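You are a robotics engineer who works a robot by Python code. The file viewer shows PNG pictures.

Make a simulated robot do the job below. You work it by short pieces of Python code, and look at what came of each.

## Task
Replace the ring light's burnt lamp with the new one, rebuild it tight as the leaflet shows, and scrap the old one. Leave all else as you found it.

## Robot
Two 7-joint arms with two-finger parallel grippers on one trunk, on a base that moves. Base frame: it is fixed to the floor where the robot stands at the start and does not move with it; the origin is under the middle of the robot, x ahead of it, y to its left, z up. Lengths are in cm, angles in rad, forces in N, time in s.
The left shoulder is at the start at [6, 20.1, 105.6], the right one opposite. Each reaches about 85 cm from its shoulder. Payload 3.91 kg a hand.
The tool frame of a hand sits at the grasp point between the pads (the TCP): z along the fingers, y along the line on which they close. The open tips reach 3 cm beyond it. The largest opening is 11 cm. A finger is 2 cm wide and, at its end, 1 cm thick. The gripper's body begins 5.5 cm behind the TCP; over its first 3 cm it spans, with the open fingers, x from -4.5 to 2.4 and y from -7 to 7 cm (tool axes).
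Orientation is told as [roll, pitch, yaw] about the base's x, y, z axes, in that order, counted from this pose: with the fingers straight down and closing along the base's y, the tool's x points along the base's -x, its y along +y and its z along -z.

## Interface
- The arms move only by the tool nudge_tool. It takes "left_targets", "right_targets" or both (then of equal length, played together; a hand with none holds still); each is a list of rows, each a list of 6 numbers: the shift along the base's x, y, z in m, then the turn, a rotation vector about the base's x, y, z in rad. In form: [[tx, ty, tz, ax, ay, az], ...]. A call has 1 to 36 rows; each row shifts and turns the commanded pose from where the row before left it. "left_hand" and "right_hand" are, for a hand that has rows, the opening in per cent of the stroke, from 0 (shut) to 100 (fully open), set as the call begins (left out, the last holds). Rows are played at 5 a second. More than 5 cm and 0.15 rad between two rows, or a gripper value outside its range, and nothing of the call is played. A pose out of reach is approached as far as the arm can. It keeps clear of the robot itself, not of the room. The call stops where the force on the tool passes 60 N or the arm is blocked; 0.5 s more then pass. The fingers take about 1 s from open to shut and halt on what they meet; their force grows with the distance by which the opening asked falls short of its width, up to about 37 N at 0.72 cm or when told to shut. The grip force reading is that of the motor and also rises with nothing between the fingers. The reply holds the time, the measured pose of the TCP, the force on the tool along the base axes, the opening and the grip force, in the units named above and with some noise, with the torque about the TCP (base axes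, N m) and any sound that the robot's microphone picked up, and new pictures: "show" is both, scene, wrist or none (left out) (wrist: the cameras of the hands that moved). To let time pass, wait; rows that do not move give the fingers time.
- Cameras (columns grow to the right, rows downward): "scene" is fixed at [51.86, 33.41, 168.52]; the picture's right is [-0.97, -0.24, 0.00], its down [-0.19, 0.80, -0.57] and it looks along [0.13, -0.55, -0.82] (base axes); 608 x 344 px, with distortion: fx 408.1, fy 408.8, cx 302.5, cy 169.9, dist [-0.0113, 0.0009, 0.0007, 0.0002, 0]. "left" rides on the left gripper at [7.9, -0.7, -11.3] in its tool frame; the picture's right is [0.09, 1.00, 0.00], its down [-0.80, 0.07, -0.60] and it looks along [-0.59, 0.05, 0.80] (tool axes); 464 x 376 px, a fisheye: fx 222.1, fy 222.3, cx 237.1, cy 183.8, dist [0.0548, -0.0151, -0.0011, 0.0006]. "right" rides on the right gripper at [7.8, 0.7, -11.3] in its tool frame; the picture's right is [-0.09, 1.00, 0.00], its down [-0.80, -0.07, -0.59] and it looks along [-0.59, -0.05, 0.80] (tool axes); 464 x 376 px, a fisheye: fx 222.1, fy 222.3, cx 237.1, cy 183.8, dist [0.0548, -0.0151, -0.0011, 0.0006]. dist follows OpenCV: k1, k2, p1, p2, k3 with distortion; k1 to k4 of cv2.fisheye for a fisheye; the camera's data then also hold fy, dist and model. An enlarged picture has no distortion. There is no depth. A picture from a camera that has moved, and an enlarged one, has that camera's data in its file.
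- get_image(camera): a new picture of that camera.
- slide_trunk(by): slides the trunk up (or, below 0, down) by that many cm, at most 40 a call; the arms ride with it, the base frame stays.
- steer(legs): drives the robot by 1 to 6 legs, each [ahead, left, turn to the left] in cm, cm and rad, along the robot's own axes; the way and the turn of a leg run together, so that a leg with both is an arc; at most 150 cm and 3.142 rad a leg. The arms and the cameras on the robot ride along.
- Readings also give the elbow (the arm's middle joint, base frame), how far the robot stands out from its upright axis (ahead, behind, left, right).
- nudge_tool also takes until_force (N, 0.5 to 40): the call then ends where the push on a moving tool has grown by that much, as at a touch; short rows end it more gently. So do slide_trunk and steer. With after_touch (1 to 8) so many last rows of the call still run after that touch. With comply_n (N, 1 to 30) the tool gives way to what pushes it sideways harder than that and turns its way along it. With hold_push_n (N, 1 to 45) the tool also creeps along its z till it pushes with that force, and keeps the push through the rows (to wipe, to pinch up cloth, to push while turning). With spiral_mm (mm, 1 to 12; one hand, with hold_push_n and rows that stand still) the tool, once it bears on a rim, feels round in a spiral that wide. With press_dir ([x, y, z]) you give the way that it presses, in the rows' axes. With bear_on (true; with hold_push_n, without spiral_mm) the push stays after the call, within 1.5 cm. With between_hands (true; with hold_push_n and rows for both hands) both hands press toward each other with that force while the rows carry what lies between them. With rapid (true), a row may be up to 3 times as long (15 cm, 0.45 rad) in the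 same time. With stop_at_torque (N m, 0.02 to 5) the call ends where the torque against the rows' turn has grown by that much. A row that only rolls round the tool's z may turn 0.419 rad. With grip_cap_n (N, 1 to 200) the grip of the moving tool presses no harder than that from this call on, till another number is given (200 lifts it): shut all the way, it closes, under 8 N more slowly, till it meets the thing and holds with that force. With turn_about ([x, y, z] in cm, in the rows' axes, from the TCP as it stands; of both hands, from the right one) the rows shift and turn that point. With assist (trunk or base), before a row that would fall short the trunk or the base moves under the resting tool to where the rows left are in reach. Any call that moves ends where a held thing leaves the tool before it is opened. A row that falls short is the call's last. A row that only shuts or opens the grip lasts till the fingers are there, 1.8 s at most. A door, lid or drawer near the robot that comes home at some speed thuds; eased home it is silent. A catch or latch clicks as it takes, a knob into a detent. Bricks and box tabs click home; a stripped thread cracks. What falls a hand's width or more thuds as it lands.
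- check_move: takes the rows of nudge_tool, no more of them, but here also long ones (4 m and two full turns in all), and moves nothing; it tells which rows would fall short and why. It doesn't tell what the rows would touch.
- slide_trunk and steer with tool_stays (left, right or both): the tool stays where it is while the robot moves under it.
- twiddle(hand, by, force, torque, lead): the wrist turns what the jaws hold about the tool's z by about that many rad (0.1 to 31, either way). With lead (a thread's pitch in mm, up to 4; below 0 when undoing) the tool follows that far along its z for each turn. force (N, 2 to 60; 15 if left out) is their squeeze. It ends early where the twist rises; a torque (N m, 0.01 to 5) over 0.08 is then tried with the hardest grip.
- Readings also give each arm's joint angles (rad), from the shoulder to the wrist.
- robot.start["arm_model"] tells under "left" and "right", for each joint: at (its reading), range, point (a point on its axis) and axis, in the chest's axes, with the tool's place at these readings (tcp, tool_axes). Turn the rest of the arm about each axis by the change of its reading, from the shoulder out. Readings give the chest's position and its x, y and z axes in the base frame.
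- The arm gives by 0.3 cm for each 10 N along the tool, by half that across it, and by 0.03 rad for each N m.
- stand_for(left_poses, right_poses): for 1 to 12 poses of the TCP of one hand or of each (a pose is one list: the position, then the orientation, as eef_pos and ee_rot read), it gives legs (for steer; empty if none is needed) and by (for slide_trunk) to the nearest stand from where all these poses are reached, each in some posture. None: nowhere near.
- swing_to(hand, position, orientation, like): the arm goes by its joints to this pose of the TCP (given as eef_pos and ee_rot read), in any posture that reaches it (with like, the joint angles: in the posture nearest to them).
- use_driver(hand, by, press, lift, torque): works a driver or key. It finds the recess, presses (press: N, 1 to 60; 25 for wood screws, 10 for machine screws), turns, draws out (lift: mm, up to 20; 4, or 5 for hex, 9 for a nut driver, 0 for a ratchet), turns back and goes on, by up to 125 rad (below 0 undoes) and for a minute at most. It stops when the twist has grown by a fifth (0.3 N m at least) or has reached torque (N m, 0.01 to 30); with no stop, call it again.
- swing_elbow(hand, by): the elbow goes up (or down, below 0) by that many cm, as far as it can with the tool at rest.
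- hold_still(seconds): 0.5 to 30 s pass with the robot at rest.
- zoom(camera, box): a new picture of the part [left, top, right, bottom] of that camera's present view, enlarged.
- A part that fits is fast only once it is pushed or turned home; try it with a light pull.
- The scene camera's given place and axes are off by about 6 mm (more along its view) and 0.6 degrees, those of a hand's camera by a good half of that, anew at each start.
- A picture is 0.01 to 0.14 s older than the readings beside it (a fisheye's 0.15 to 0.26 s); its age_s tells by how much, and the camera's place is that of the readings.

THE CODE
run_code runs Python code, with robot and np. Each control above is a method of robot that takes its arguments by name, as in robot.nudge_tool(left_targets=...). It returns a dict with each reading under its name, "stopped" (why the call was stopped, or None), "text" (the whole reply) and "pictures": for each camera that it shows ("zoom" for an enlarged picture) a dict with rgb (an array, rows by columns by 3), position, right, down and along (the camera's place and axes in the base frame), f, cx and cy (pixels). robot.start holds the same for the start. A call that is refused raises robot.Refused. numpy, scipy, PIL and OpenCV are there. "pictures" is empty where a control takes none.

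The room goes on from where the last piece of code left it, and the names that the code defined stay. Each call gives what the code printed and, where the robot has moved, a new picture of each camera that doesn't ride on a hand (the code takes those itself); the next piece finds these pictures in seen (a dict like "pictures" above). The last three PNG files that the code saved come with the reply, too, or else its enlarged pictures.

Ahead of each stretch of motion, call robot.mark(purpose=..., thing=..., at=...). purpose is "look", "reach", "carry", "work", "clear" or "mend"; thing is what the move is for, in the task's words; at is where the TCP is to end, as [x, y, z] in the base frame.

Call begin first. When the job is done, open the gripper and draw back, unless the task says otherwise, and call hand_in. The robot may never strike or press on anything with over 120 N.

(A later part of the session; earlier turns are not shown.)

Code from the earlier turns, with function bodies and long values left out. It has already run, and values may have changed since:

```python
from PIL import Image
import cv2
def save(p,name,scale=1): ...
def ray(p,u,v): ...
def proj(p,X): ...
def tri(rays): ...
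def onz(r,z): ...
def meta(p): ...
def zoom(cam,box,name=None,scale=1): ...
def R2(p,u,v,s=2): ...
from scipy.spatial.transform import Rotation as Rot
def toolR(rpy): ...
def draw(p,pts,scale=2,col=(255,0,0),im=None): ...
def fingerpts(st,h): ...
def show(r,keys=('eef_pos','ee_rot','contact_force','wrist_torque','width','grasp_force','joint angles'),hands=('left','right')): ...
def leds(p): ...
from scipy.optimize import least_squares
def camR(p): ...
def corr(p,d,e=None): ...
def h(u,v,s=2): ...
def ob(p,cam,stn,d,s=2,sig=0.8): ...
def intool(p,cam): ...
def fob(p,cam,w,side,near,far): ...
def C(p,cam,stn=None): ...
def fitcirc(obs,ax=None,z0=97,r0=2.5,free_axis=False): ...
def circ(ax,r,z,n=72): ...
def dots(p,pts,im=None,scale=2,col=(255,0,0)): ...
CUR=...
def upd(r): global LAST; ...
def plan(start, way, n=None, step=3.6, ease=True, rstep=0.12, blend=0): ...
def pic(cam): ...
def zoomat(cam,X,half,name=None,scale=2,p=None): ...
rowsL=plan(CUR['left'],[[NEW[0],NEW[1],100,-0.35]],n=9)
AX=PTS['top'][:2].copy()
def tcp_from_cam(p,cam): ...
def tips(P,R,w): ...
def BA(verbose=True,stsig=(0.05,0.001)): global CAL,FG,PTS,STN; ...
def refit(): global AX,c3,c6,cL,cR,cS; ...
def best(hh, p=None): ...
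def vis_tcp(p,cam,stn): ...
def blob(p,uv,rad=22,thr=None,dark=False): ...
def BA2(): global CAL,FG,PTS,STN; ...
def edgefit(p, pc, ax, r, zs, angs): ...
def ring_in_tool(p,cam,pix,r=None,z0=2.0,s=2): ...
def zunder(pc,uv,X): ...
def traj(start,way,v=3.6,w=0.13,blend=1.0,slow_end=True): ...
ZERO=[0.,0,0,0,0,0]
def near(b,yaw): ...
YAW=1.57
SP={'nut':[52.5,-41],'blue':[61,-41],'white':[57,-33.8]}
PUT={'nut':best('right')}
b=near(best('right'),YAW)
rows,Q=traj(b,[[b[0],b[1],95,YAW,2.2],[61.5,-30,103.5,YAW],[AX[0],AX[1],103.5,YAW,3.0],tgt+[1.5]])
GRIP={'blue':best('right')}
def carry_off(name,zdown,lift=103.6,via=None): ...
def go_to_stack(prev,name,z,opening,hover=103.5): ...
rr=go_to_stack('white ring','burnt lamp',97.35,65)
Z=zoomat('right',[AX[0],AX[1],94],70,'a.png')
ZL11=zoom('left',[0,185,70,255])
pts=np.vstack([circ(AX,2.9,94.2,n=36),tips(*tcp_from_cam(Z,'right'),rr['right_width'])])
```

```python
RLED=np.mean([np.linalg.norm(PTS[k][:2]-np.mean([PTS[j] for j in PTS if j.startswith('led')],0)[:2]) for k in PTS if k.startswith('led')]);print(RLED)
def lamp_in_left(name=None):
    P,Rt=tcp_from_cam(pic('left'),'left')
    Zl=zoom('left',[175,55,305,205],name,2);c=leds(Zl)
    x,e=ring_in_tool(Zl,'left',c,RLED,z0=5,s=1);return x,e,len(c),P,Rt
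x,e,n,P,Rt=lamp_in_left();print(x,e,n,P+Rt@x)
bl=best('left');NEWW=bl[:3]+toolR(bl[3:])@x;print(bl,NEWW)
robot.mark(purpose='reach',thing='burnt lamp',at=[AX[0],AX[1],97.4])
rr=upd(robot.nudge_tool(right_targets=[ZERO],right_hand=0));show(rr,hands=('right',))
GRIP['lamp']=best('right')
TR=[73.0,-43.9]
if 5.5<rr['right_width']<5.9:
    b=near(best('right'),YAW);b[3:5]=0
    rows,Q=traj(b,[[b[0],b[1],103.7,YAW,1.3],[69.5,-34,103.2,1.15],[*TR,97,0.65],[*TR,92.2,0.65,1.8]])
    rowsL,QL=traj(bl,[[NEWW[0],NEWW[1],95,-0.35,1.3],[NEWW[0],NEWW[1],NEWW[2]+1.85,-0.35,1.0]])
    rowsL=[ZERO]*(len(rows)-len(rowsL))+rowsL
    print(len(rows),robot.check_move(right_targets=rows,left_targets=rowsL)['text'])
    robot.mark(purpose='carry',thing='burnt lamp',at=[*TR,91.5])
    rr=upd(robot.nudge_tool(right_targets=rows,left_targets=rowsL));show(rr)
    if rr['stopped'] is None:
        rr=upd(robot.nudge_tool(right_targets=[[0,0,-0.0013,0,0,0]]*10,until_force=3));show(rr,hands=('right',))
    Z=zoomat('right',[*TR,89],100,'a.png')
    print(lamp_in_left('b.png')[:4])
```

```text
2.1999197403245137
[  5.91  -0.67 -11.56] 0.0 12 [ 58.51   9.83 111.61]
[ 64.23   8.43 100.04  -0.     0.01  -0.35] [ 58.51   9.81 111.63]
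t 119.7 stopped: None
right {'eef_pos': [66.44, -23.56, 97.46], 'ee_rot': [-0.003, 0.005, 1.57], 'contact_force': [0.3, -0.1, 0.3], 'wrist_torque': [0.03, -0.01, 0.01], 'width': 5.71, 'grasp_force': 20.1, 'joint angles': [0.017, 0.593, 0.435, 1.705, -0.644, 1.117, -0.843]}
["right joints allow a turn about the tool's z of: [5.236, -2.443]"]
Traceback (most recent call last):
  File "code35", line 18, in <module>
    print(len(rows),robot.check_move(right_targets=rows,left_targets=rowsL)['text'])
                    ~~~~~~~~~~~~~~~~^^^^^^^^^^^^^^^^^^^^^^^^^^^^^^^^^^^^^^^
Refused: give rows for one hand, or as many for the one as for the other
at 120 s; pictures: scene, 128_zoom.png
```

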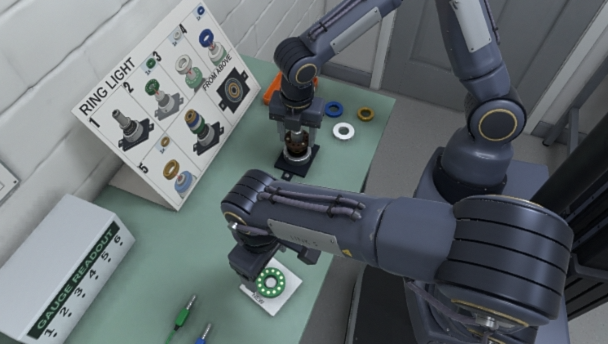

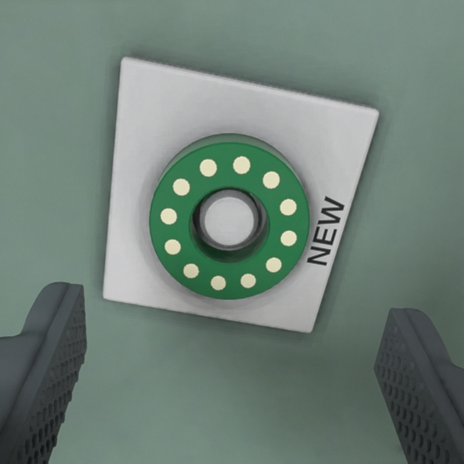

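```python
def ring_in_tool(p,cam,pix,r,s=2):
    q=corr(intool(p,cam),CAL[cam]);rs=[R2(q,*u,s=s) for u in pix];zc=q['position'][2]
    A=np.array([onz(a,zc+10)[:2] for a in rs])
    so=least_squares(lambda x:np.linalg.norm(A-x[:2],axis=1)-x[2],[*A.mean(0),A.std(0).mean()*1.4])
    k=r/so.x[2];c=q['position'][:2]+(so.x[:2]-q['position'][:2])*k
    return np.r_[c,zc+10*k],round(float(np.abs(so.fun).max()*k),3)
x,e,n,P,Rt=lamp_in_left();print(x,e,n,P+Rt@x)
bl=best('left');NEWW=bl[:3]+toolR(bl[3:])@x;print(bl,NEWW)
b=near(best('right'),YAW);b[3:5]=0
rows,Q=traj(b,[[b[0],b[1],103.7,YAW,1.3],[69.5,-34,103.2,1.15],[*TR,97,0.65],[*TR,92.2,0.65,1.8]])
rowsL,QL=traj(bl,[[NEWW[0],NEWW[1],95,-0.35,1.3],[NEWW[0],NEWW[1],NEWW[2]+1.85,-0.35,1.0]])
rowsL=[ZERO]*(len(rows)-len(rowsL))+rowsL
print(Q,QL,len(rows),robot.check_move(right_targets=rows,left_targets=rowsL)['text'])
```

```text
Traceback (most recent call last):
  File "code36", line 8, in <module>
    x,e,n,P,Rt=lamp_in_left();print(x,e,n,P+Rt@x)
               ~~~~~~~~~~~~^^
  File "code35", line 6, in lamp_in_left
    x,e=ring_in_tool(Zl,'left',c,RLED,z0=5,s=1);return x,e,len(c),P,Rt
        ~~~~~~~~~~~~^^^^^^^^^^^^^^^^^^^^^^^^^^^
TypeError: ring_in_tool() got an unexpected keyword argument 'z0'
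at 120 s; pictures: 135_zoom.png
```

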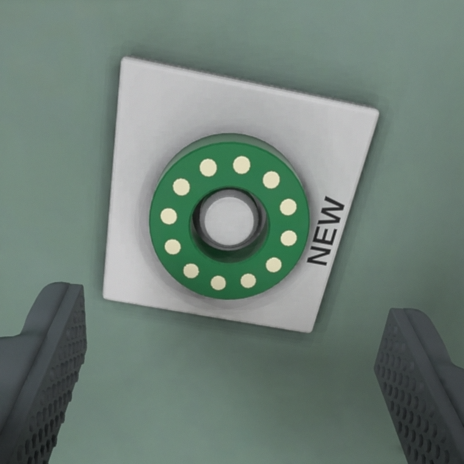

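```python
def lamp_in_left(name=None,box=(175,55,305,205)):
    P,Rt=tcp_from_cam(pic('left'),'left')
    Zl=zoom('left',box,name,2);c=leds(Zl)
    x,e=ring_in_tool(Zl,'left',c,RLED,s=1);return x,e,len(c),P,Rt
x,e,n,P,Rt=lamp_in_left();print(x,e,n,P+Rt@x)
bl=best('left');NEWW=bl[:3]+toolR(bl[3:])@x;print(bl,NEWW)
b=near(best('right'),YAW);b[3:5]=0
rows,Q=traj(b,[[b[0],b[1],103.7,YAW,1.3],[69.5,-34,103.2,1.15],[*TR,97,0.65],[*TR,92.2,0.65,1.8]])
rowsL,QL=traj(bl,[[NEWW[0],NEWW[1],95,-0.35,1.3],[NEWW[0],NEWW[1],NEWW[2]+1.85,-0.35,1.0]])
rowsL=[ZERO]*(len(rows)-len(rowsL))+rowsL
print(Q,QL,len(rows),robot.check_move(right_targets=rows,left_targets=rowsL)['text'])
```

```text
[ 0.26 -0.12  9.96] 0.003 12 [63.89  8.4  90.07]
[ 64.23   8.42 100.04  -0.     0.01  -0.35] [63.89  8.39 90.08]
[[ 66.55 -23.56  97.37   1.57]
 [ 66.55 -23.56  97.99   1.57]
 [ 66.55 -23.56  99.26   1.57]
 [ 66.55 -23.56 100.53   1.57]
 [ 66.55 -23.56 101.8    1.57]
 [ 66.55 -23.56 103.07   1.57]
 [ 67.   -25.14 103.62   1.51]
 [ 67.88 -28.28 103.47   1.38]
 [ 68.77 -31.42 103.32   1.25]
 [ 69.66 -34.42 102.84   1.13]
 [ 70.55 -36.96 101.34   1.  ]
 [ 71.44 -39.48  99.77   0.87]
 [ 72.33 -41.99  98.19   0.75]
 [ 72.97 -43.8   96.57   0.65]
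 [ 73.   -43.9   94.82   0.65]
 [ 73.   -43.9   93.06   0.65]
 [ 73.   -43.9   92.2    0.65]] [[ 64.23   8.42 100.04  -0.35]
 [ 64.19   8.42  99.4   -0.35]
 [ 64.1    8.41  98.11  -0.35]
 [ 64.01   8.4   96.82  -0.35]
 [ 63.93   8.4   95.53  -0.35]
 [ 63.89   8.39  94.42  -0.35]
 [ 63.89   8.39  93.42  -0.35]
 [ 63.89   8.39  92.43  -0.35]
 [ 63.89   8.39  91.93  -0.35]] 16 every row is in reach
at 120 s; pictures: scene, 137_zoom.png
```

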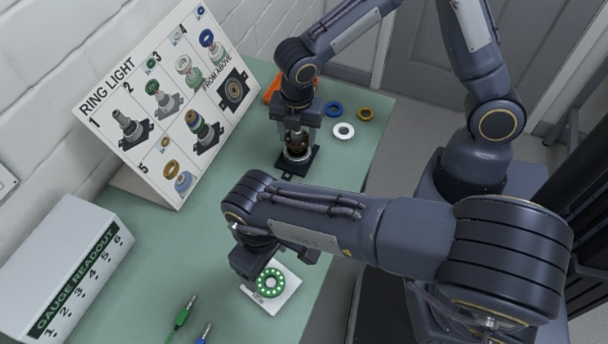

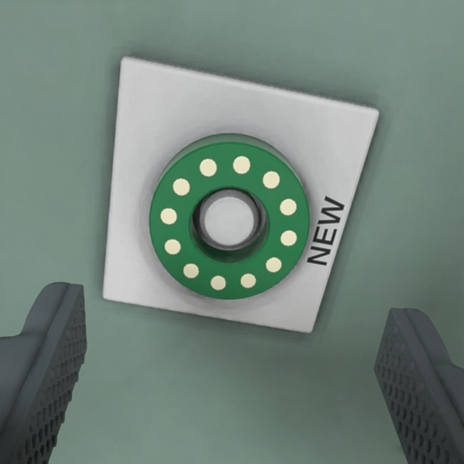

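```python
robot.mark(purpose='carry',thing='burnt lamp',at=[*TR,91.5])
rr=upd(robot.nudge_tool(right_targets=rows,left_targets=rowsL));show(rr)
if rr['stopped'] is None:
    rr=upd(robot.nudge_tool(right_targets=[[0,0,-0.0013,0,0,0]]*10,until_force=3));show(rr,hands=('right',))
Z=zoomat('right',[*TR,89],100,'a.png')
print(lamp_in_left('b.png',(165,90,315,225))[:4])
```

```text
t 123.5 stopped: None
left {'eef_pos': [63.97, 8.2, 91.95], 'ee_rot': [0.003, -0.002, -0.35], 'contact_force': [0.2, 0.0, 0.6], 'wrist_torque': [0.02, -0.03, -0.01], 'width': 7.92, 'grasp_force': 0.2, 'joint angles': [-0.134, 0.506, -0.089, 1.885, -0.431, 0.815, 0.01]}
right {'eef_pos': [72.73, -43.94, 91.98], 'ee_rot': [-0.007, 0.005, 0.655], 'contact_force': [0.1, 0.5, -0.9], 'wrist_torque': [-0.01, -0.02, -0.01], 'width': 5.71, 'grasp_force': 20.1, 'joint angles': [0.307, 0.654, 0.194, 1.468, -0.555, 1.04, -0.518]}
["left joints allow a turn about the tool's z of: [3.491, -4.189]", "right joints allow a turn about the tool's z of: [4.538, -2.793]"]
t 125.4 stopped: stopped in row 7 (right hand): the force on the tool changed by as much as was asked; the commanded pose now lies on the row's line, as far along as the tool got
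right {'eef_pos': [72.79, -44.05, 91.62], 'ee_rot': [-0.007, 0.005, 0.655], 'contact_force': [0.5, -0.3, -0.1], 'wrist_torque': [0.01, 0.02, -0.02], 'width': 5.71, 'grasp_force': 19.7, 'joint angles': [0.309, 0.663, 0.19, 1.468, -0.557, 1.031, -0.518]}
["right joints allow a turn about the tool's z of: [4.538, -2.793]", "stopped in row 7 (right hand): the force on the tool changed by as much as was asked; the commanded pose now lies on the row's line, as far along as the tool got"]
(array([-0.04,  0.09,  1.91]), 0.013, 8, array([63.83,  8.23, 91.95]))
at 125 s; pictures: scene, a.png, b.png
```

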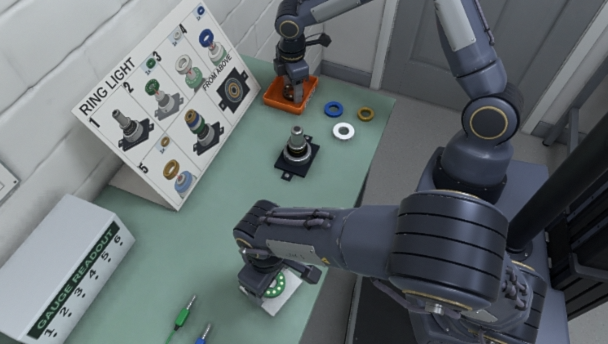

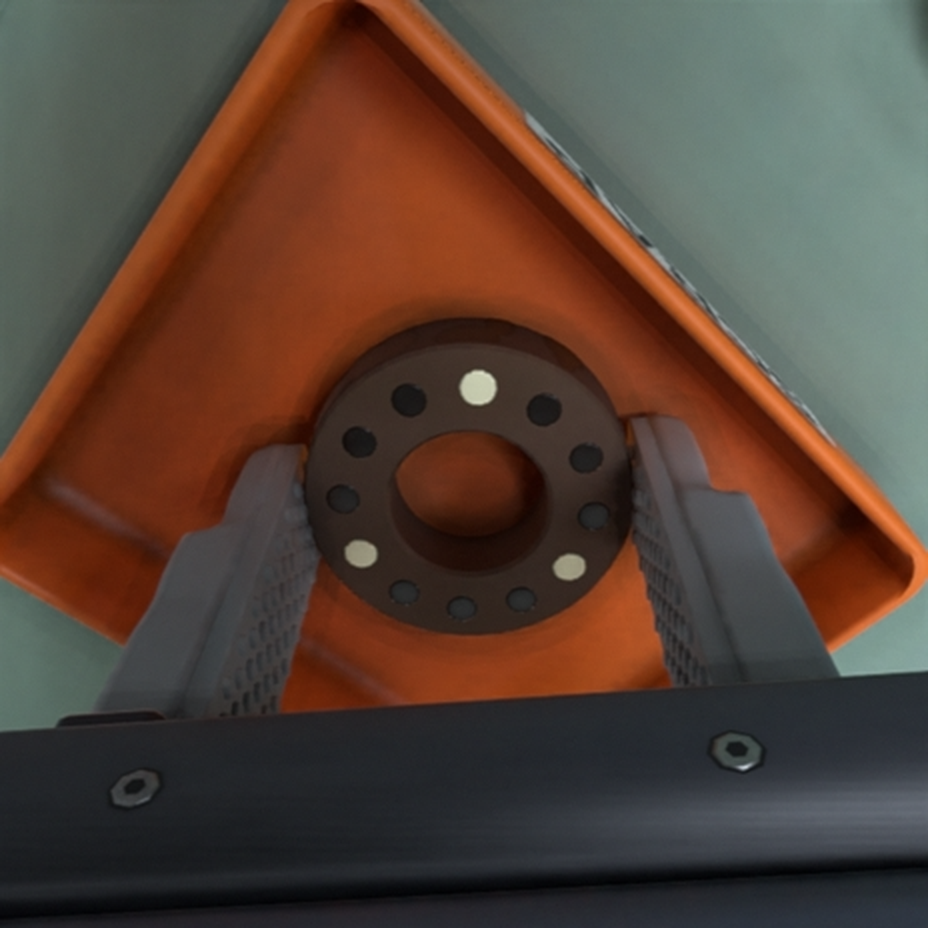

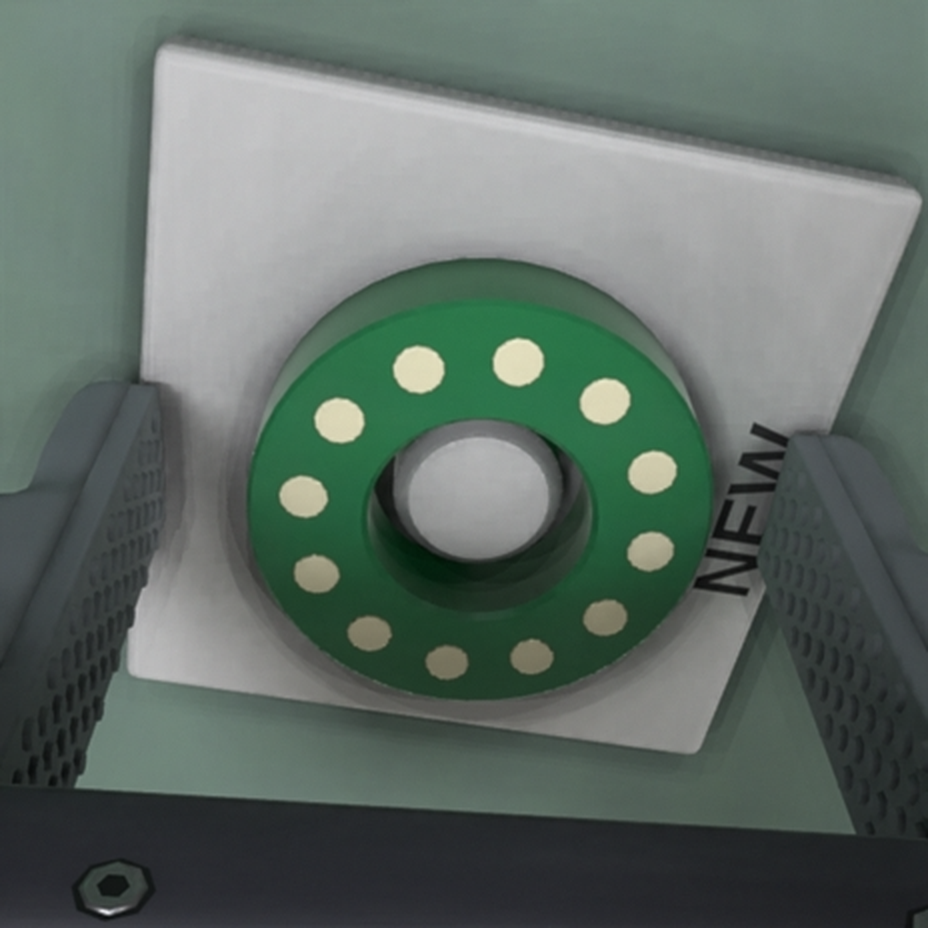

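```python
robot.mark(purpose='reach',thing='new lamp',at=[63.9,8.3,91.95])
rr=upd(robot.nudge_tool(right_targets=[ZERO],left_targets=[ZERO],right_hand=62,left_hand=0,grip_cap_n=22));show(rr)
def leds(p):
    im=p['rgb'].astype(int)
    m=((im[...,0]>85)&(im[...,1]>85)&(im[...,0]-im[...,2]>12)&(np.abs(im[...,0]-im[...,1])<22)).astype(np.uint8)
    m=cv2.morphologyEx(m,cv2.MORPH_OPEN,np.ones((3,3)))
    n,lab,stt,c=cv2.connectedComponentsWithStats(m)
    return [c[i] for i in range(1,n) if stt[i,4]>60 and stt[i,4]>0.6*stt[i,2]*stt[i,3]]
x,e,n,P,Rt=lamp_in_left('a.png',(165,90,315,225));print(x,e,n)
LY=-0.8
bl=best('left');br=near(best('right'),0.65);bl[3:5]=0
off=toolR([0,0,LY])@[x[0],x[1],0]
tl=[AX[0]-off[0],AX[1]-off[1],103.0,LY]
rowsL,QL=traj(bl,[[bl[0],bl[1],95,bl[5],1.6],[65.3,-10,103.8,-0.6],[tl[0],tl[1],103.8,LY],tl+[1.0]])
rowsR,QR=traj(br,[[br[0],br[1],96.5,0.65,2.0],[64,-43.5,99,YAW]])
nn=max(len(rowsL),len(rowsR))+2;rowsL+=[ZERO]*(nn-len(rowsL));rowsR+=[ZERO]*(nn-len(rowsR))
print(QL,QR,robot.check_move(right_targets=rowsR,left_targets=rowsL)['text'])
print(robot.check_move(left_targets=rowsL+[[0,0,-0.06,0,0,0]])['text'])
```

```text
t 127.1 stopped: None
left {'eef_pos': [63.99, 8.22, 91.99], 'ee_rot': [0.003, 0.003, -0.349], 'contact_force': [0.3, -0.9, 0.2], 'wrist_torque': [-0.01, -0.02, -0.04], 'width': 5.71, 'grasp_force': 20.8, 'joint angles': [-0.134, 0.508, -0.089, 1.881, -0.429, 0.822, 0.009]}
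right {'eef_pos': [72.76, -44.0, 91.63], 'ee_rot': [-0.008, 0.007, 0.646], 'contact_force': [-0.5, 0.2, 0.3], 'wrist_torque': [0.0, 0.01, 0.03], 'width': 6.78, 'grasp_force': 0.0, 'joint angles': [0.307, 0.661, 0.188, 1.468, -0.555, 1.031, -0.51]}
["left joints allow a turn about the tool's z of: [3.491, -4.189]", "right joints allow a turn about the tool's z of: [4.538, -2.793]"]
[-0.05  0.    1.85] 0.005 12
[[ 63.97   8.22  92.02  -0.35]
 [ 63.97   8.22  92.72  -0.35]
 [ 63.97   8.22  94.22  -0.35]
 [ 64.07   6.77  95.7   -0.37]
 [ 64.29   3.76  97.16  -0.41]
 [ 64.52   0.73  98.62  -0.45]
 [ 64.74  -2.29 100.08  -0.49]
 [ 64.96  -5.31 101.54  -0.54]
 [ 65.18  -8.34 103.    -0.58]
 [ 65.42 -11.51 103.79  -0.62]
 [ 65.69 -14.86 103.8   -0.67]
 [ 65.97 -18.21 103.8   -0.72]
 [ 66.24 -21.56 103.8   -0.77]
 [ 66.4  -23.56 103.43  -0.8 ]
 [ 66.4  -23.6  103.    -0.8 ]] [[ 72.76 -43.97  91.61   0.65]
 [ 72.76 -43.97  92.53   0.65]
 [ 72.76 -43.97  94.44   0.65]
 [ 72.64 -43.96  96.2    0.66]
 [ 71.66 -43.91  96.81   0.77]
 [ 70.48 -43.85  97.15   0.89]
 [ 69.3  -43.78  97.49   1.01]
 [ 68.11 -43.72  97.83   1.14]
 [ 66.93 -43.66  98.16   1.26]
 [ 65.75 -43.59  98.5    1.39]
 [ 64.57 -43.53  98.84   1.51]
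 [ 64.   -43.5   99.     1.57]] every row is in reach
every row is in reach
at 127 s; pictures: scene, a.png
```

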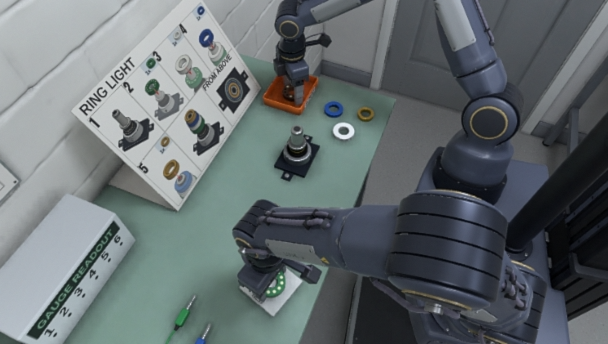

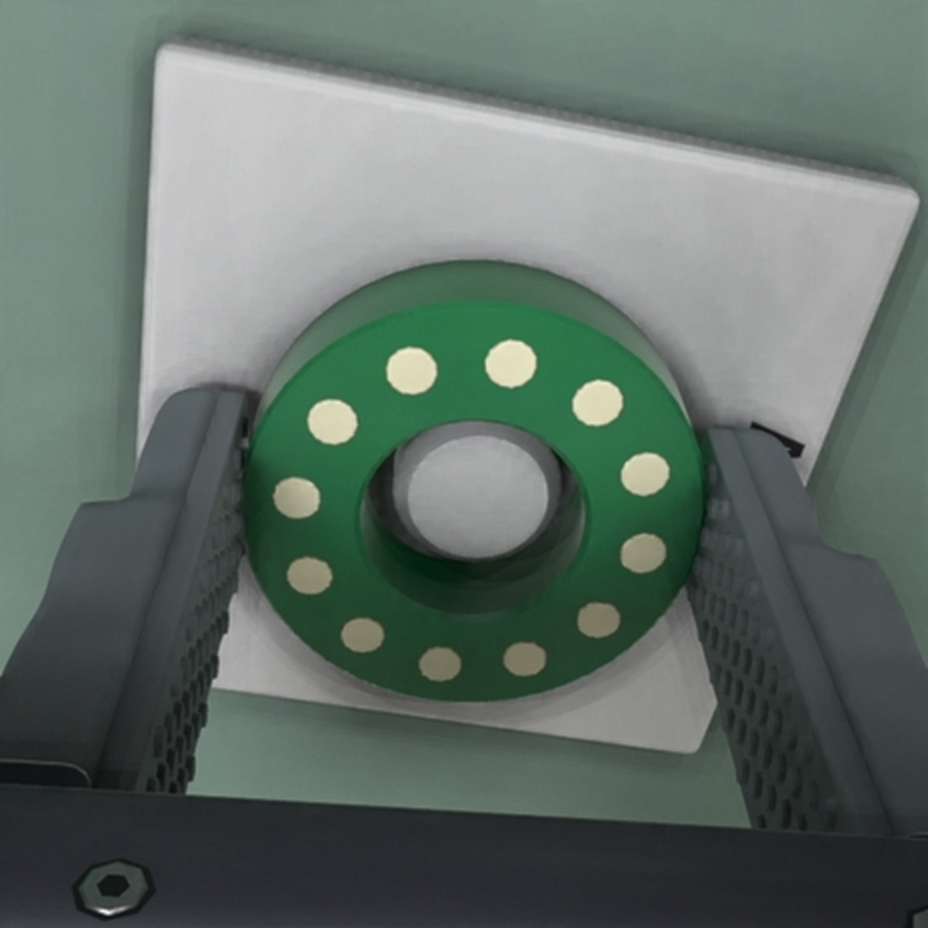

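```python
robot.mark(purpose='carry',thing='new lamp',at=tl[:3])
rr=upd(robot.nudge_tool(right_targets=rowsR,left_targets=rowsL));show(rr)
x,e,n,P,Rt=lamp_in_left(None,(165,90,315,225));print(x,e,n,P)
Z=zoom('left',[150,50,330,215]);cz=C(Z,'left')
pts=np.vstack([[PTS[k] for k in('sN','sF','pA','pB','pC')],circ(AX,0.8,98.71,24)])
Image.fromarray(dots(cz,pts)).save('a.png')
ZZ=zoom('scene',[250,60,390,175],'b.png',2)
```

```text
t 131.1 stopped: None
left {'eef_pos': [66.27, -23.44, 102.95], 'ee_rot': [0.005, 0.0, -0.794], 'contact_force': [0.3, 0.1, -0.3], 'wrist_torque': [-0.01, 0.01, -0.05], 'width': 5.71, 'grasp_force': 20.5, 'joint angles': [-0.651, 0.897, 0.152, 1.182, -0.386, 1.337, 0.099]}
right {'eef_pos': [64.16, -43.39, 98.95], 'ee_rot': [0.005, -0.004, 1.573], 'contact_force': [0.4, 0.5, -0.7], 'wrist_torque': [-0.03, 0.02, -0.01], 'width': 6.78, 'grasp_force': 0.0, 'joint angles': [0.461, 0.346, 0.391, 1.742, -0.536, 1.112, -1.41]}
["left joints allow a turn about the tool's z of: [3.316, -3.665]", "right joints allow a turn about the tool's z of: [5.76, -1.745]"]
[-0.05  0.    1.86] 0.007 12 [ 66.39 -23.43 103.04]
at 131 s; pictures: scene, a.png, b.png
```

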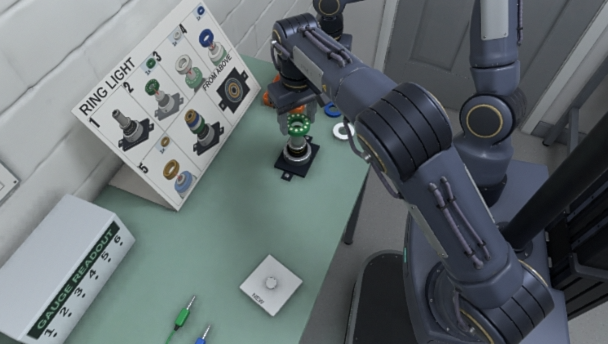

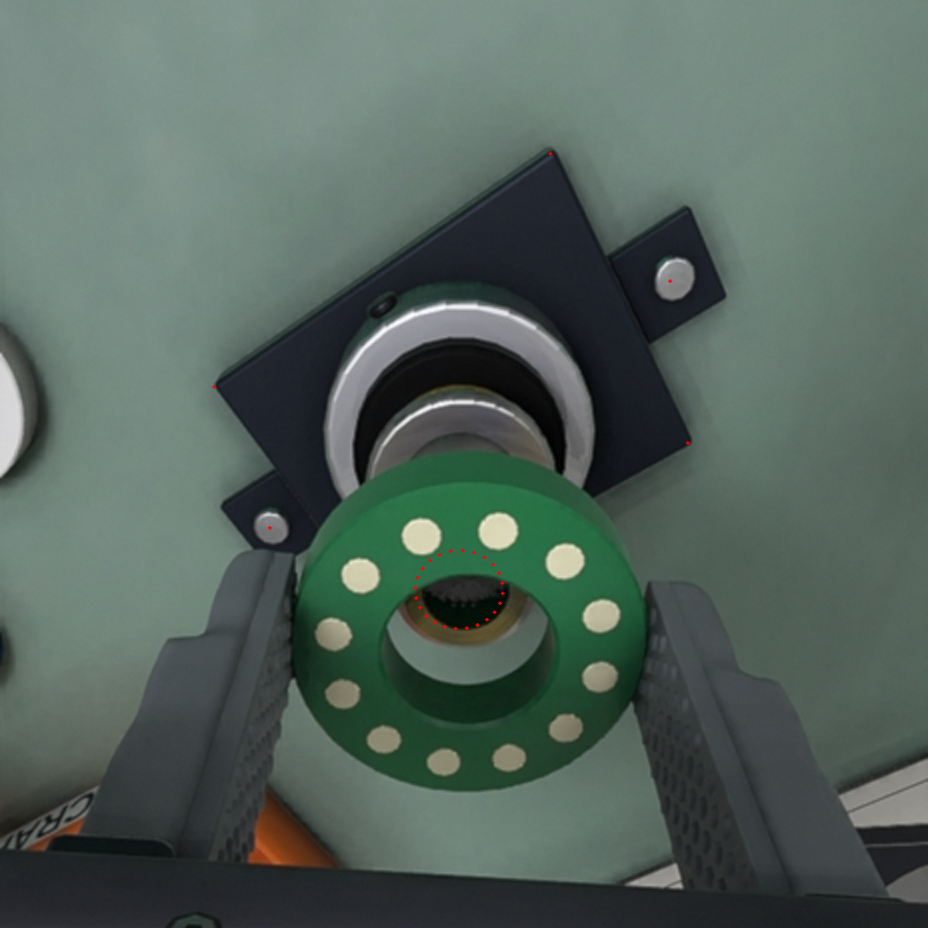

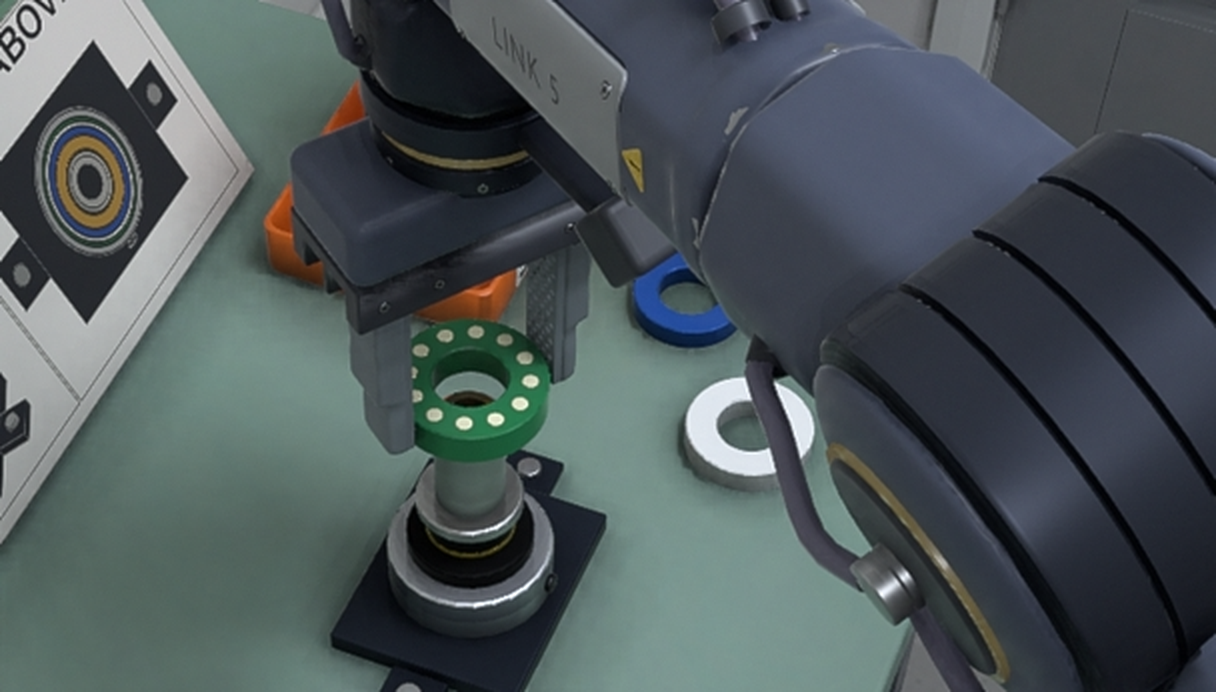

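```python
def locate(p,cam,d,s=2,extra=None):
    # hand pose from landmarks; returns TCP, axes
    def f(e):
        q=corr(p,CAL[cam],e)
        r=[(proj(q,PTS[k])[0]-h(*uv,s))/0.7 for k,uv in d.items()]
        return np.concatenate(r+[e/np.array([.12]*3+[.0015]*3)])
    so=least_squares(f,np.zeros(6),x_scale=[.1]*3+[.001]*3);e=so.x
    P,Rt=tcp_from_cam(p,cam);Re=Rot.from_rotvec(e[3:]).as_matrix()
    return p['position']+e[:3]+Re@(P-p['position']),Re@Rt,np.round(so.fun[:-6],1)
P,Rt,res_=locate(Z,'left',{'sN':(675,279),'sF':(271,527),'pA':(215,386),'pB':(551,154),'pC':(692,442)});print(P,res_)
ctr=P+Rt@[x[0],x[1],x[2]];bot=P+Rt@[x[0],x[1],3.3];print('lamp top',ctr,'bottom',bot,'axis',AX)
Zs=zoom('scene',[275,105,325,150],'a.png',2);c=leds(Zs);print(len(c));cs=C(Zs,'scene')
print(fitcirc([ray(cs,*u) for u in c],z0=101,r0=2.2,free_axis=False))
A=np.array([onz(ray(cs,*u),ctr[2])[:2] for u in c]);print(least_squares(lambda q:np.linalg.norm(A-q[:2],axis=1)-q[2],[*A.mean(0),2.2]).x)
```

```text
[ 66.37 -23.49 102.97] [-1.4  0.7  0.2  0.4  0.4  0.1  1.5 -1.3 -1.   0.2]
lamp top [ 66.41 -23.52 101.11] bottom [ 66.41 -23.53  99.67] axis [ 66.43 -23.63]
12
(array([  2.11, 101.01]), np.float64(1.1408913593445784))
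[ 66.3  -23.56   2.09]
at 131 s; pictures: a.png
```

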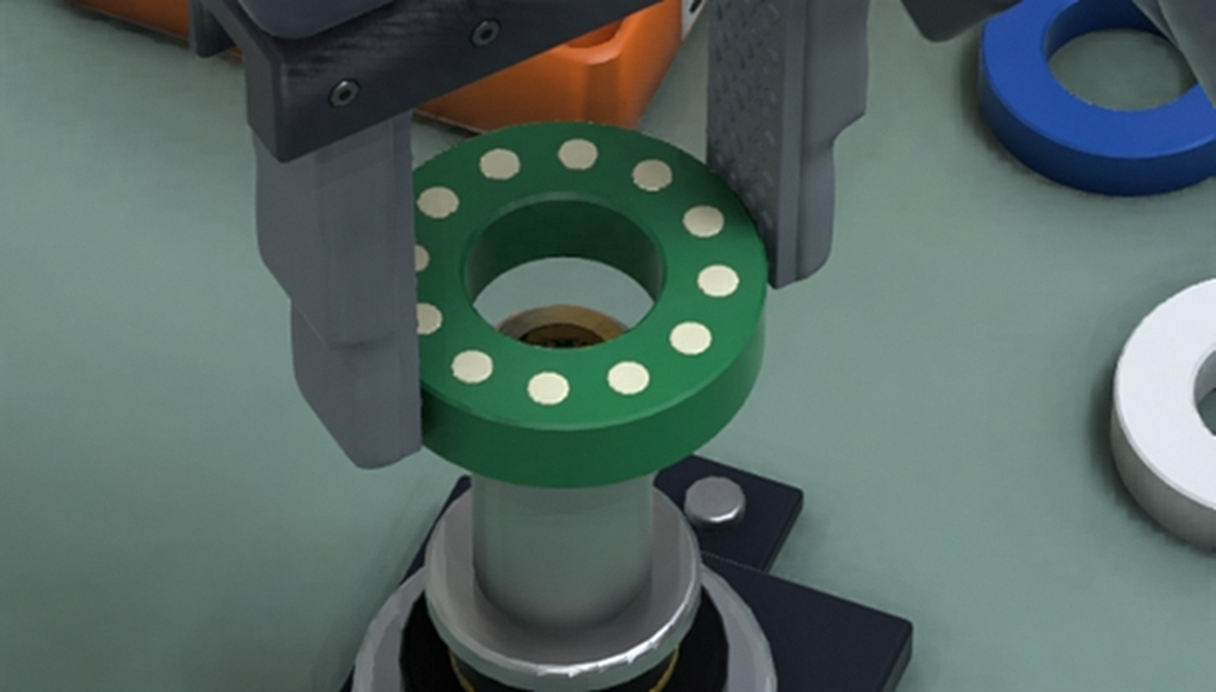

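```python
def slide_rows(dxy,z0,zentry,zseat):
    rows=[[dxy[0]/100,dxy[1]/100,-(z0-zentry-0.25)/200,0,0,0],[0,0,-(z0-zentry-0.25)/200,0,0,0]]
    z=zentry+0.25
    for _ in range(4):
        if z-0.22>zseat+0.3: rows.append([0,0,-0.0022,0,0,0]);z-=0.22
    n=int(np.ceil((z-zseat-0.3)/0.48))
    if n>0: rows+=[[0,0,-(z-zseat-0.3)/n/100,0,0,0]]*n
    rows+=[[0,0,-0.0012,0,0,0]]*7
    return [[float(v) for v in r_] for r_ in rows]
rows=slide_rows([0.02,-0.10],102.97,102.0,97.45);print(len(rows),np.sum(rows,0)*100)
robot.mark(purpose='carry',thing='new lamp',at=[AX[0],AX[1],97.45])
rr=upd(robot.nudge_tool(left_targets=rows,until_force=7));show(rr,hands=('left',))
x,e,n,P,Rt=lamp_in_left('a.png',(165,90,315,225));print(x,e,n,P)
Zs=zoom('scene',[270,110,330,170],'b.png',2)
```

```text
21 [ 0.02 -0.1  -6.06  0.    0.    0.  ]
t 136.0 stopped: stopped in row 21 (left hand): the force on the tool changed by as much as was asked; the commanded pose now lies on the row's line, as far along as the tool got
left {'eef_pos': [66.42, -23.73, 97.41], 'ee_rot': [0.006, -0.004, -0.797], 'contact_force': [0.8, -2.0, -0.1], 'wrist_torque': [-0.01, -0.02, 0.01], 'width': 5.71, 'grasp_force': 20.6, 'joint angles': [-0.632, 0.953, 0.134, 1.264, -0.405, 1.192, 0.12]}
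["left joints allow a turn about the tool's z of: [3.491, -3.665]", "stopped in row 21 (left hand): the force on the tool changed by as much as was asked; the commanded pose now lies on the row's line, as far along as the tool got"]
[-0.04  0.    1.85] 0.01 8 [ 66.48 -23.59  97.37]
at 136 s; pictures: scene, a.png, b.png
```

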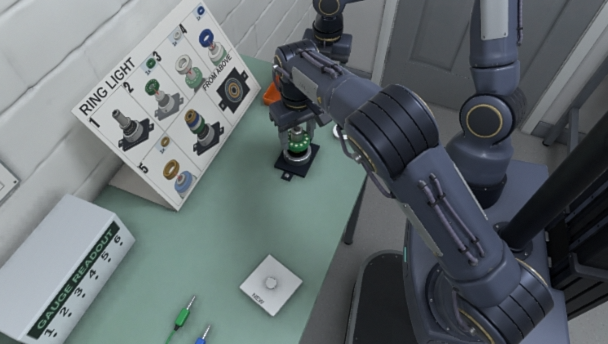

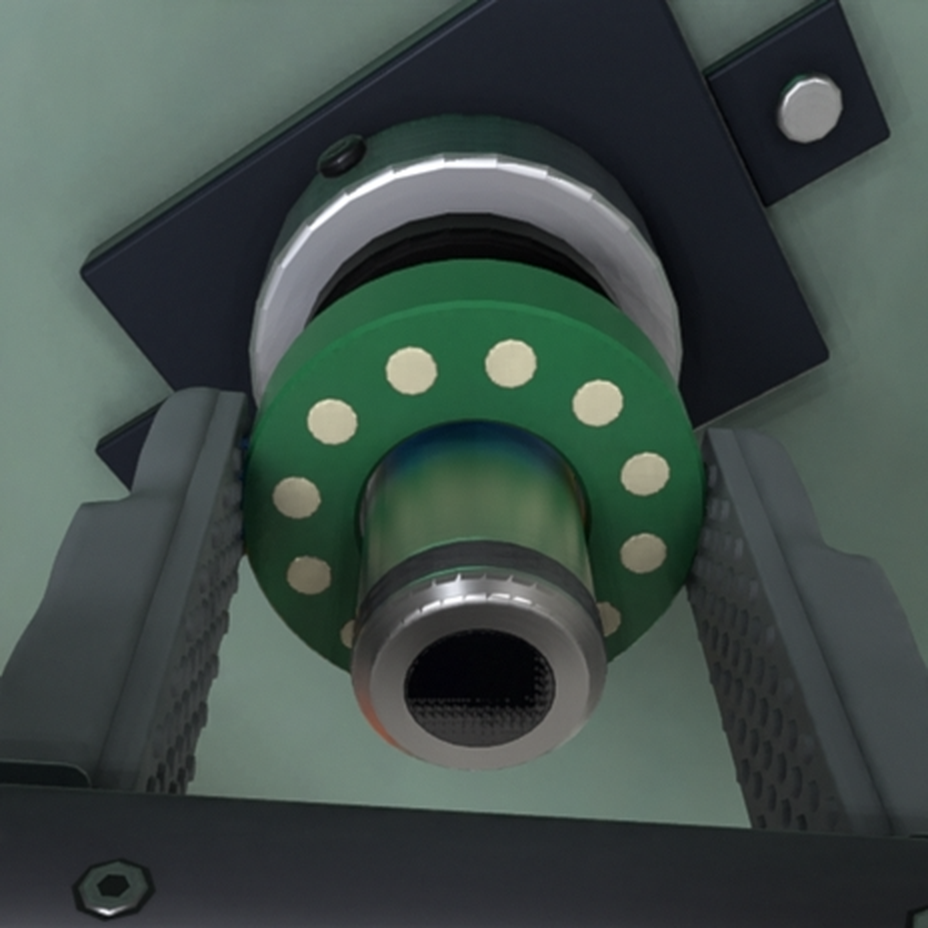

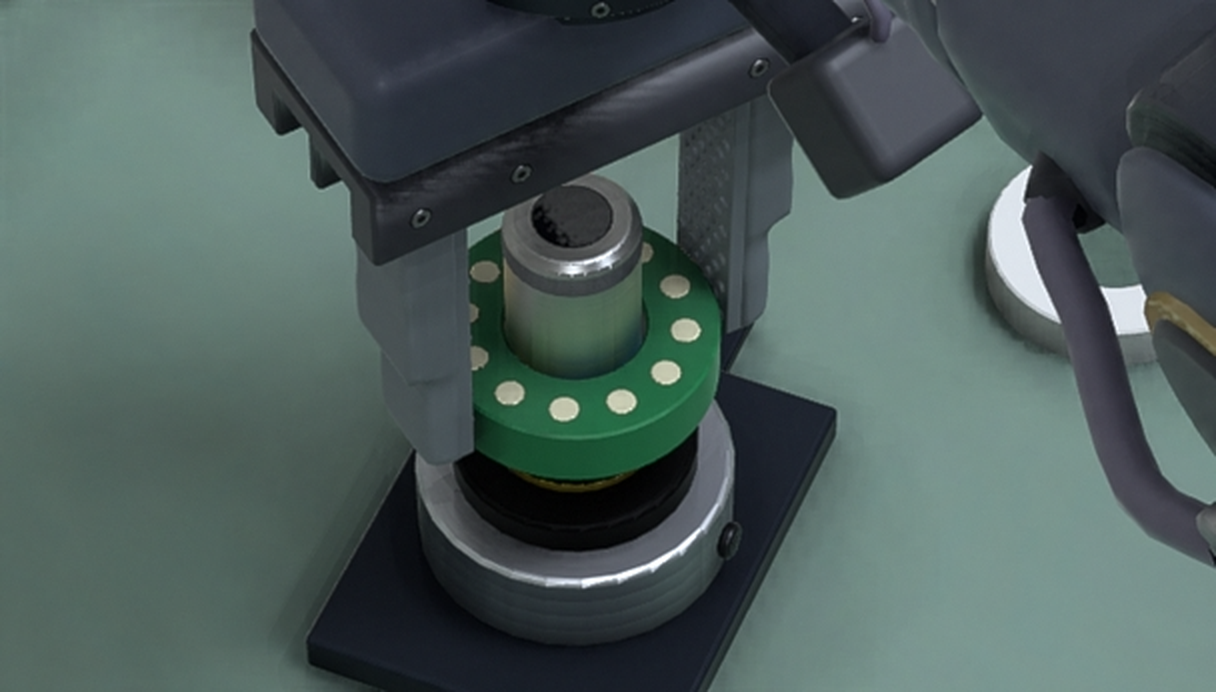

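```python
robot.mark(purpose='clear',thing='new lamp',at=[64.2,8.4,100])
rr=upd(robot.nudge_tool(left_targets=[ZERO],left_hand=68));show(rr,hands=('left',))
bl=best('left');br=near(best('right'),YAW);bl[3:5]=0
rowsL,QL=traj(bl,[[bl[0],bl[1],104,bl[5],2.2],[65.5,-10,104,-0.6,4.2],[64.2,8.4,100,-0.35,4.2]])
w=PUT['white']
rowsR,QR=traj(br,[[w[0],w[1],96,YAW,3.0],[w[0],w[1],91.25,YAW,1.5]])
rowsR=[ZERO]*6+rowsR
nn=max(len(rowsL),len(rowsR))+2;rowsL+=[ZERO]*(nn-len(rowsL));rowsR+=[ZERO]*(nn-len(rowsR))
ck=robot.check_move(right_targets=rowsR,left_targets=rowsL)['text'];print(ck)
if ck.startswith('every'):
    robot.mark(purpose='reach',thing='white ring',at=[w[0],w[1],91.25])
    rr=upd(robot.nudge_tool(right_targets=rowsR,left_targets=rowsL));show(rr)
    Z=zoom('right',[170,88,302,220],'a.png',2)
    ZZ=zoom('left',[0,185,70,255],'b.png',2)
```

```text
t 136.7 stopped: None
left {'eef_pos': [66.17, -23.66, 97.5], 'ee_rot': [0.006, -0.002, -0.797], 'contact_force': [-0.4, 0.0, 1.3], 'wrist_torque': [0.0, -0.01, 0.03], 'width': 7.49, 'grasp_force': 0.1, 'joint angles': [-0.632, 0.949, 0.134, 1.269, -0.405, 1.192, 0.122]}
["left joints allow a turn about the tool's z of: [3.491, -3.665]"]
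every row is in reach
t 141.0 stopped: None
left {'eef_pos': [64.21, 8.51, 99.78], 'ee_rot': [0.006, 0.003, -0.354], 'contact_force': [0.4, -1.2, 0.0], 'wrist_torque': [-0.03, -0.03, -0.01], 'width': 7.49, 'grasp_force': 0.0, 'joint angles': [-0.185, 0.38, -0.07, 1.78, -0.377, 1.058, -0.04]}
right {'eef_pos': [56.89, -33.82, 91.17], 'ee_rot': [0.003, -0.001, 1.573], 'contact_force': [-0.1, -0.4, -0.6], 'wrist_torque': [0.02, 0.0, 0.0], 'width': 6.78, 'grasp_force': 0.1, 'joint angles': [0.295, 0.38, 0.367, 2.142, -0.705, 0.798, -0.979]}
["left joints allow a turn about the tool's z of: [3.142, -4.363]", "right joints allow a turn about the tool's z of: [5.585, -2.443]"]
at 141 s; pictures: scene, a.png, b.png
```

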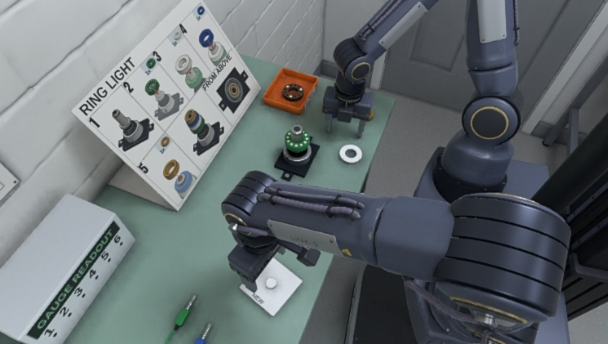

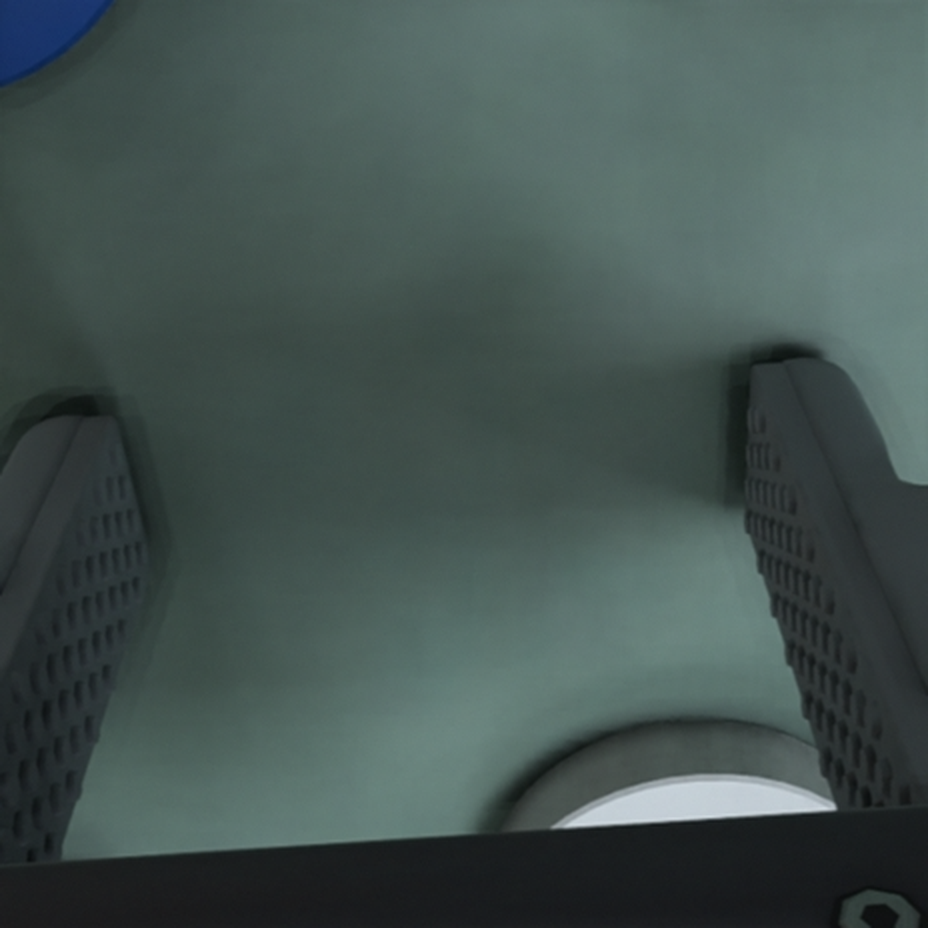

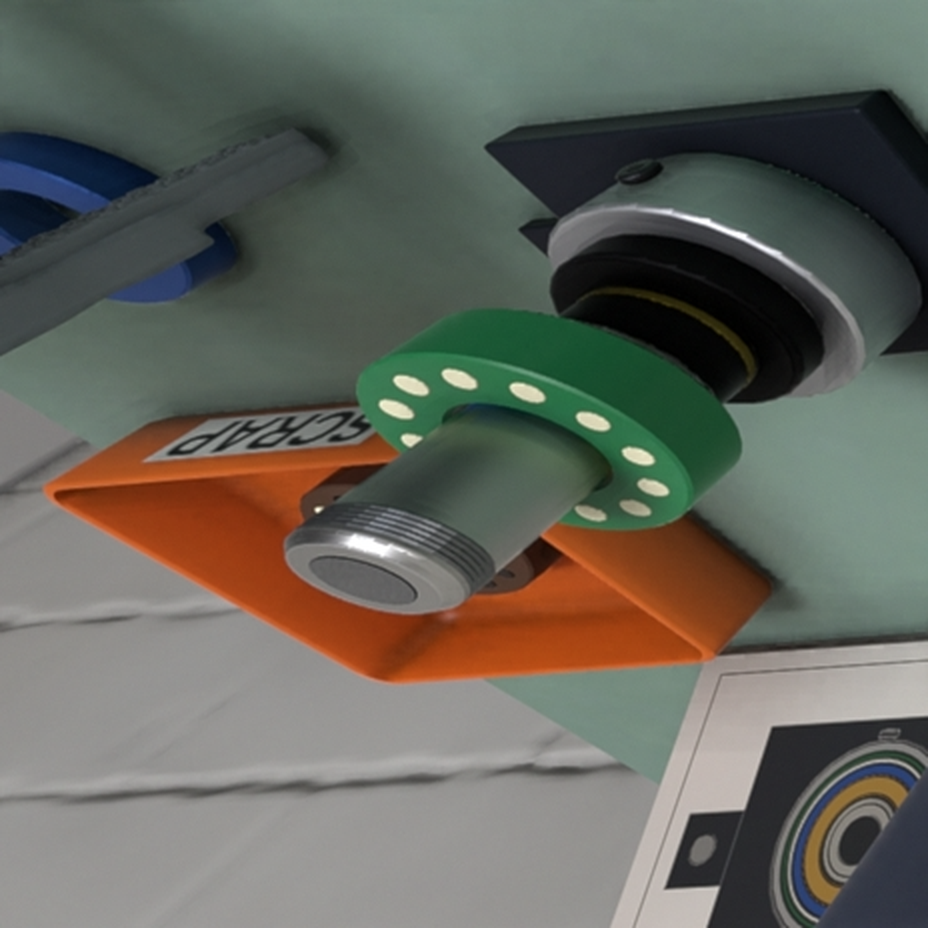

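```python
print(br,QR);print(np.round(np.array(rowsR)*100,2));print(rr['text'])
Zs=zoom('scene',[320,130,380,175],'a.png',2)
ZR=pic('right');save(ZR,'b.png',2)
ZL=pic('left');Zw=zoomat('left',[54,-26,88.5],40,'c.png')
```

```text
[ 64.25 -43.39  98.94   0.    -0.     1.57] [[ 64.25 -43.39  98.94   1.57]
 [ 63.5  -42.41  98.64   1.57]
 [ 61.86 -40.3   97.99   1.57]
 [ 60.22 -38.18  97.33   1.57]
 [ 58.58 -36.06  96.67   1.57]
 [ 57.14 -34.21  95.92   1.57]
 [ 56.9  -33.89  94.65   1.57]
 [ 56.9  -33.89  93.26   1.57]
 [ 56.9  -33.89  91.89   1.57]
 [ 56.9  -33.89  91.25   1.57]]
[[ 0.    0.    0.    0.    0.    0.  ]
 [ 0.    0.    0.    0.    0.    0.  ]
 [ 0.    0.    0.    0.    0.    0.  ]
 [ 0.    0.    0.    0.    0.    0.  ]
 [ 0.    0.    0.    0.    0.    0.  ]
 [ 0.    0.    0.    0.    0.    0.  ]
 [-0.76  0.98 -0.3  -0.31 -0.4  -0.05]
 [-1.64  2.11 -0.65  0.    0.   -0.11]
 [-1.64  2.12 -0.66  0.    0.   -0.11]
 [-1.64  2.12 -0.66  0.    0.   -0.11]
 [-1.43  1.85 -0.75  0.    0.   -0.09]
 [-0.25  0.32 -1.27  0.    0.   -0.02]
 [ 0.    0.   -1.38  0.    0.    0.  ]
 [ 0.    0.   -1.38  0.    0.    0.  ]
 [ 0.    0.   -0.64  0.    0.    0.  ]
 [ 0.    0.    0.    0.    0.    0.  ]
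 [ 0.    0.    0.    0.    0.    0.  ]]
time: 141.0
left_eef_pos: [64.21, 8.51, 99.78]
left_ee_rot: [0.006, 0.003, -0.354]
left_contact_force: [0.4, -1.2, 0.0]
left_mean force: [-0.13, -0.16, 0.1]
left_wrist_torque: [-0.03, -0.03, -0.01]
left_width: 7.49
left_grasp_force: 0.0
left_joint angles: [-0.185, 0.38, -0.07, 1.78, -0.377, 1.058, -0.04]
left_elbow: [38.36, 16.78, 135.77]
right_eef_pos: [56.89, -33.82, 91.17]
right_ee_rot: [0.003, -0.001, 1.573]
right_contact_force: [-0.1, -0.4, -0.6]
right_mean force: [-0.05, -0.27, -0.07]
right_wrist_torque: [0.02, 0.0, 0.0]
right_width: 6.78
right_grasp_force: 0.1
right_joint angles: [0.295, 0.38, 0.367, 2.142, -0.705, 0.798, -0.979]
right_elbow: [38.19, -46.37, 133.59]
left joints allow a turn about the tool's z of: [3.142, -4.363]
right joints allow a turn about the tool's z of: [5.585, -2.443]
trunk travel left (down, up): [-49.8, 9.2]
robot x, y, heading: [19.82, -12.23, 0.007]
stands out: [49.4, 28.7, 35.3, 41.5]
chest position: [20.27, -12.09, 105.36]
chest axes: [[1.0, 0.0043, -0.0017], [-0.0043, 1.0, 0.0002], [0.0017, -0.0001, 1.0]]
at 141 s; pictures: a.png, b.png, c.png
```

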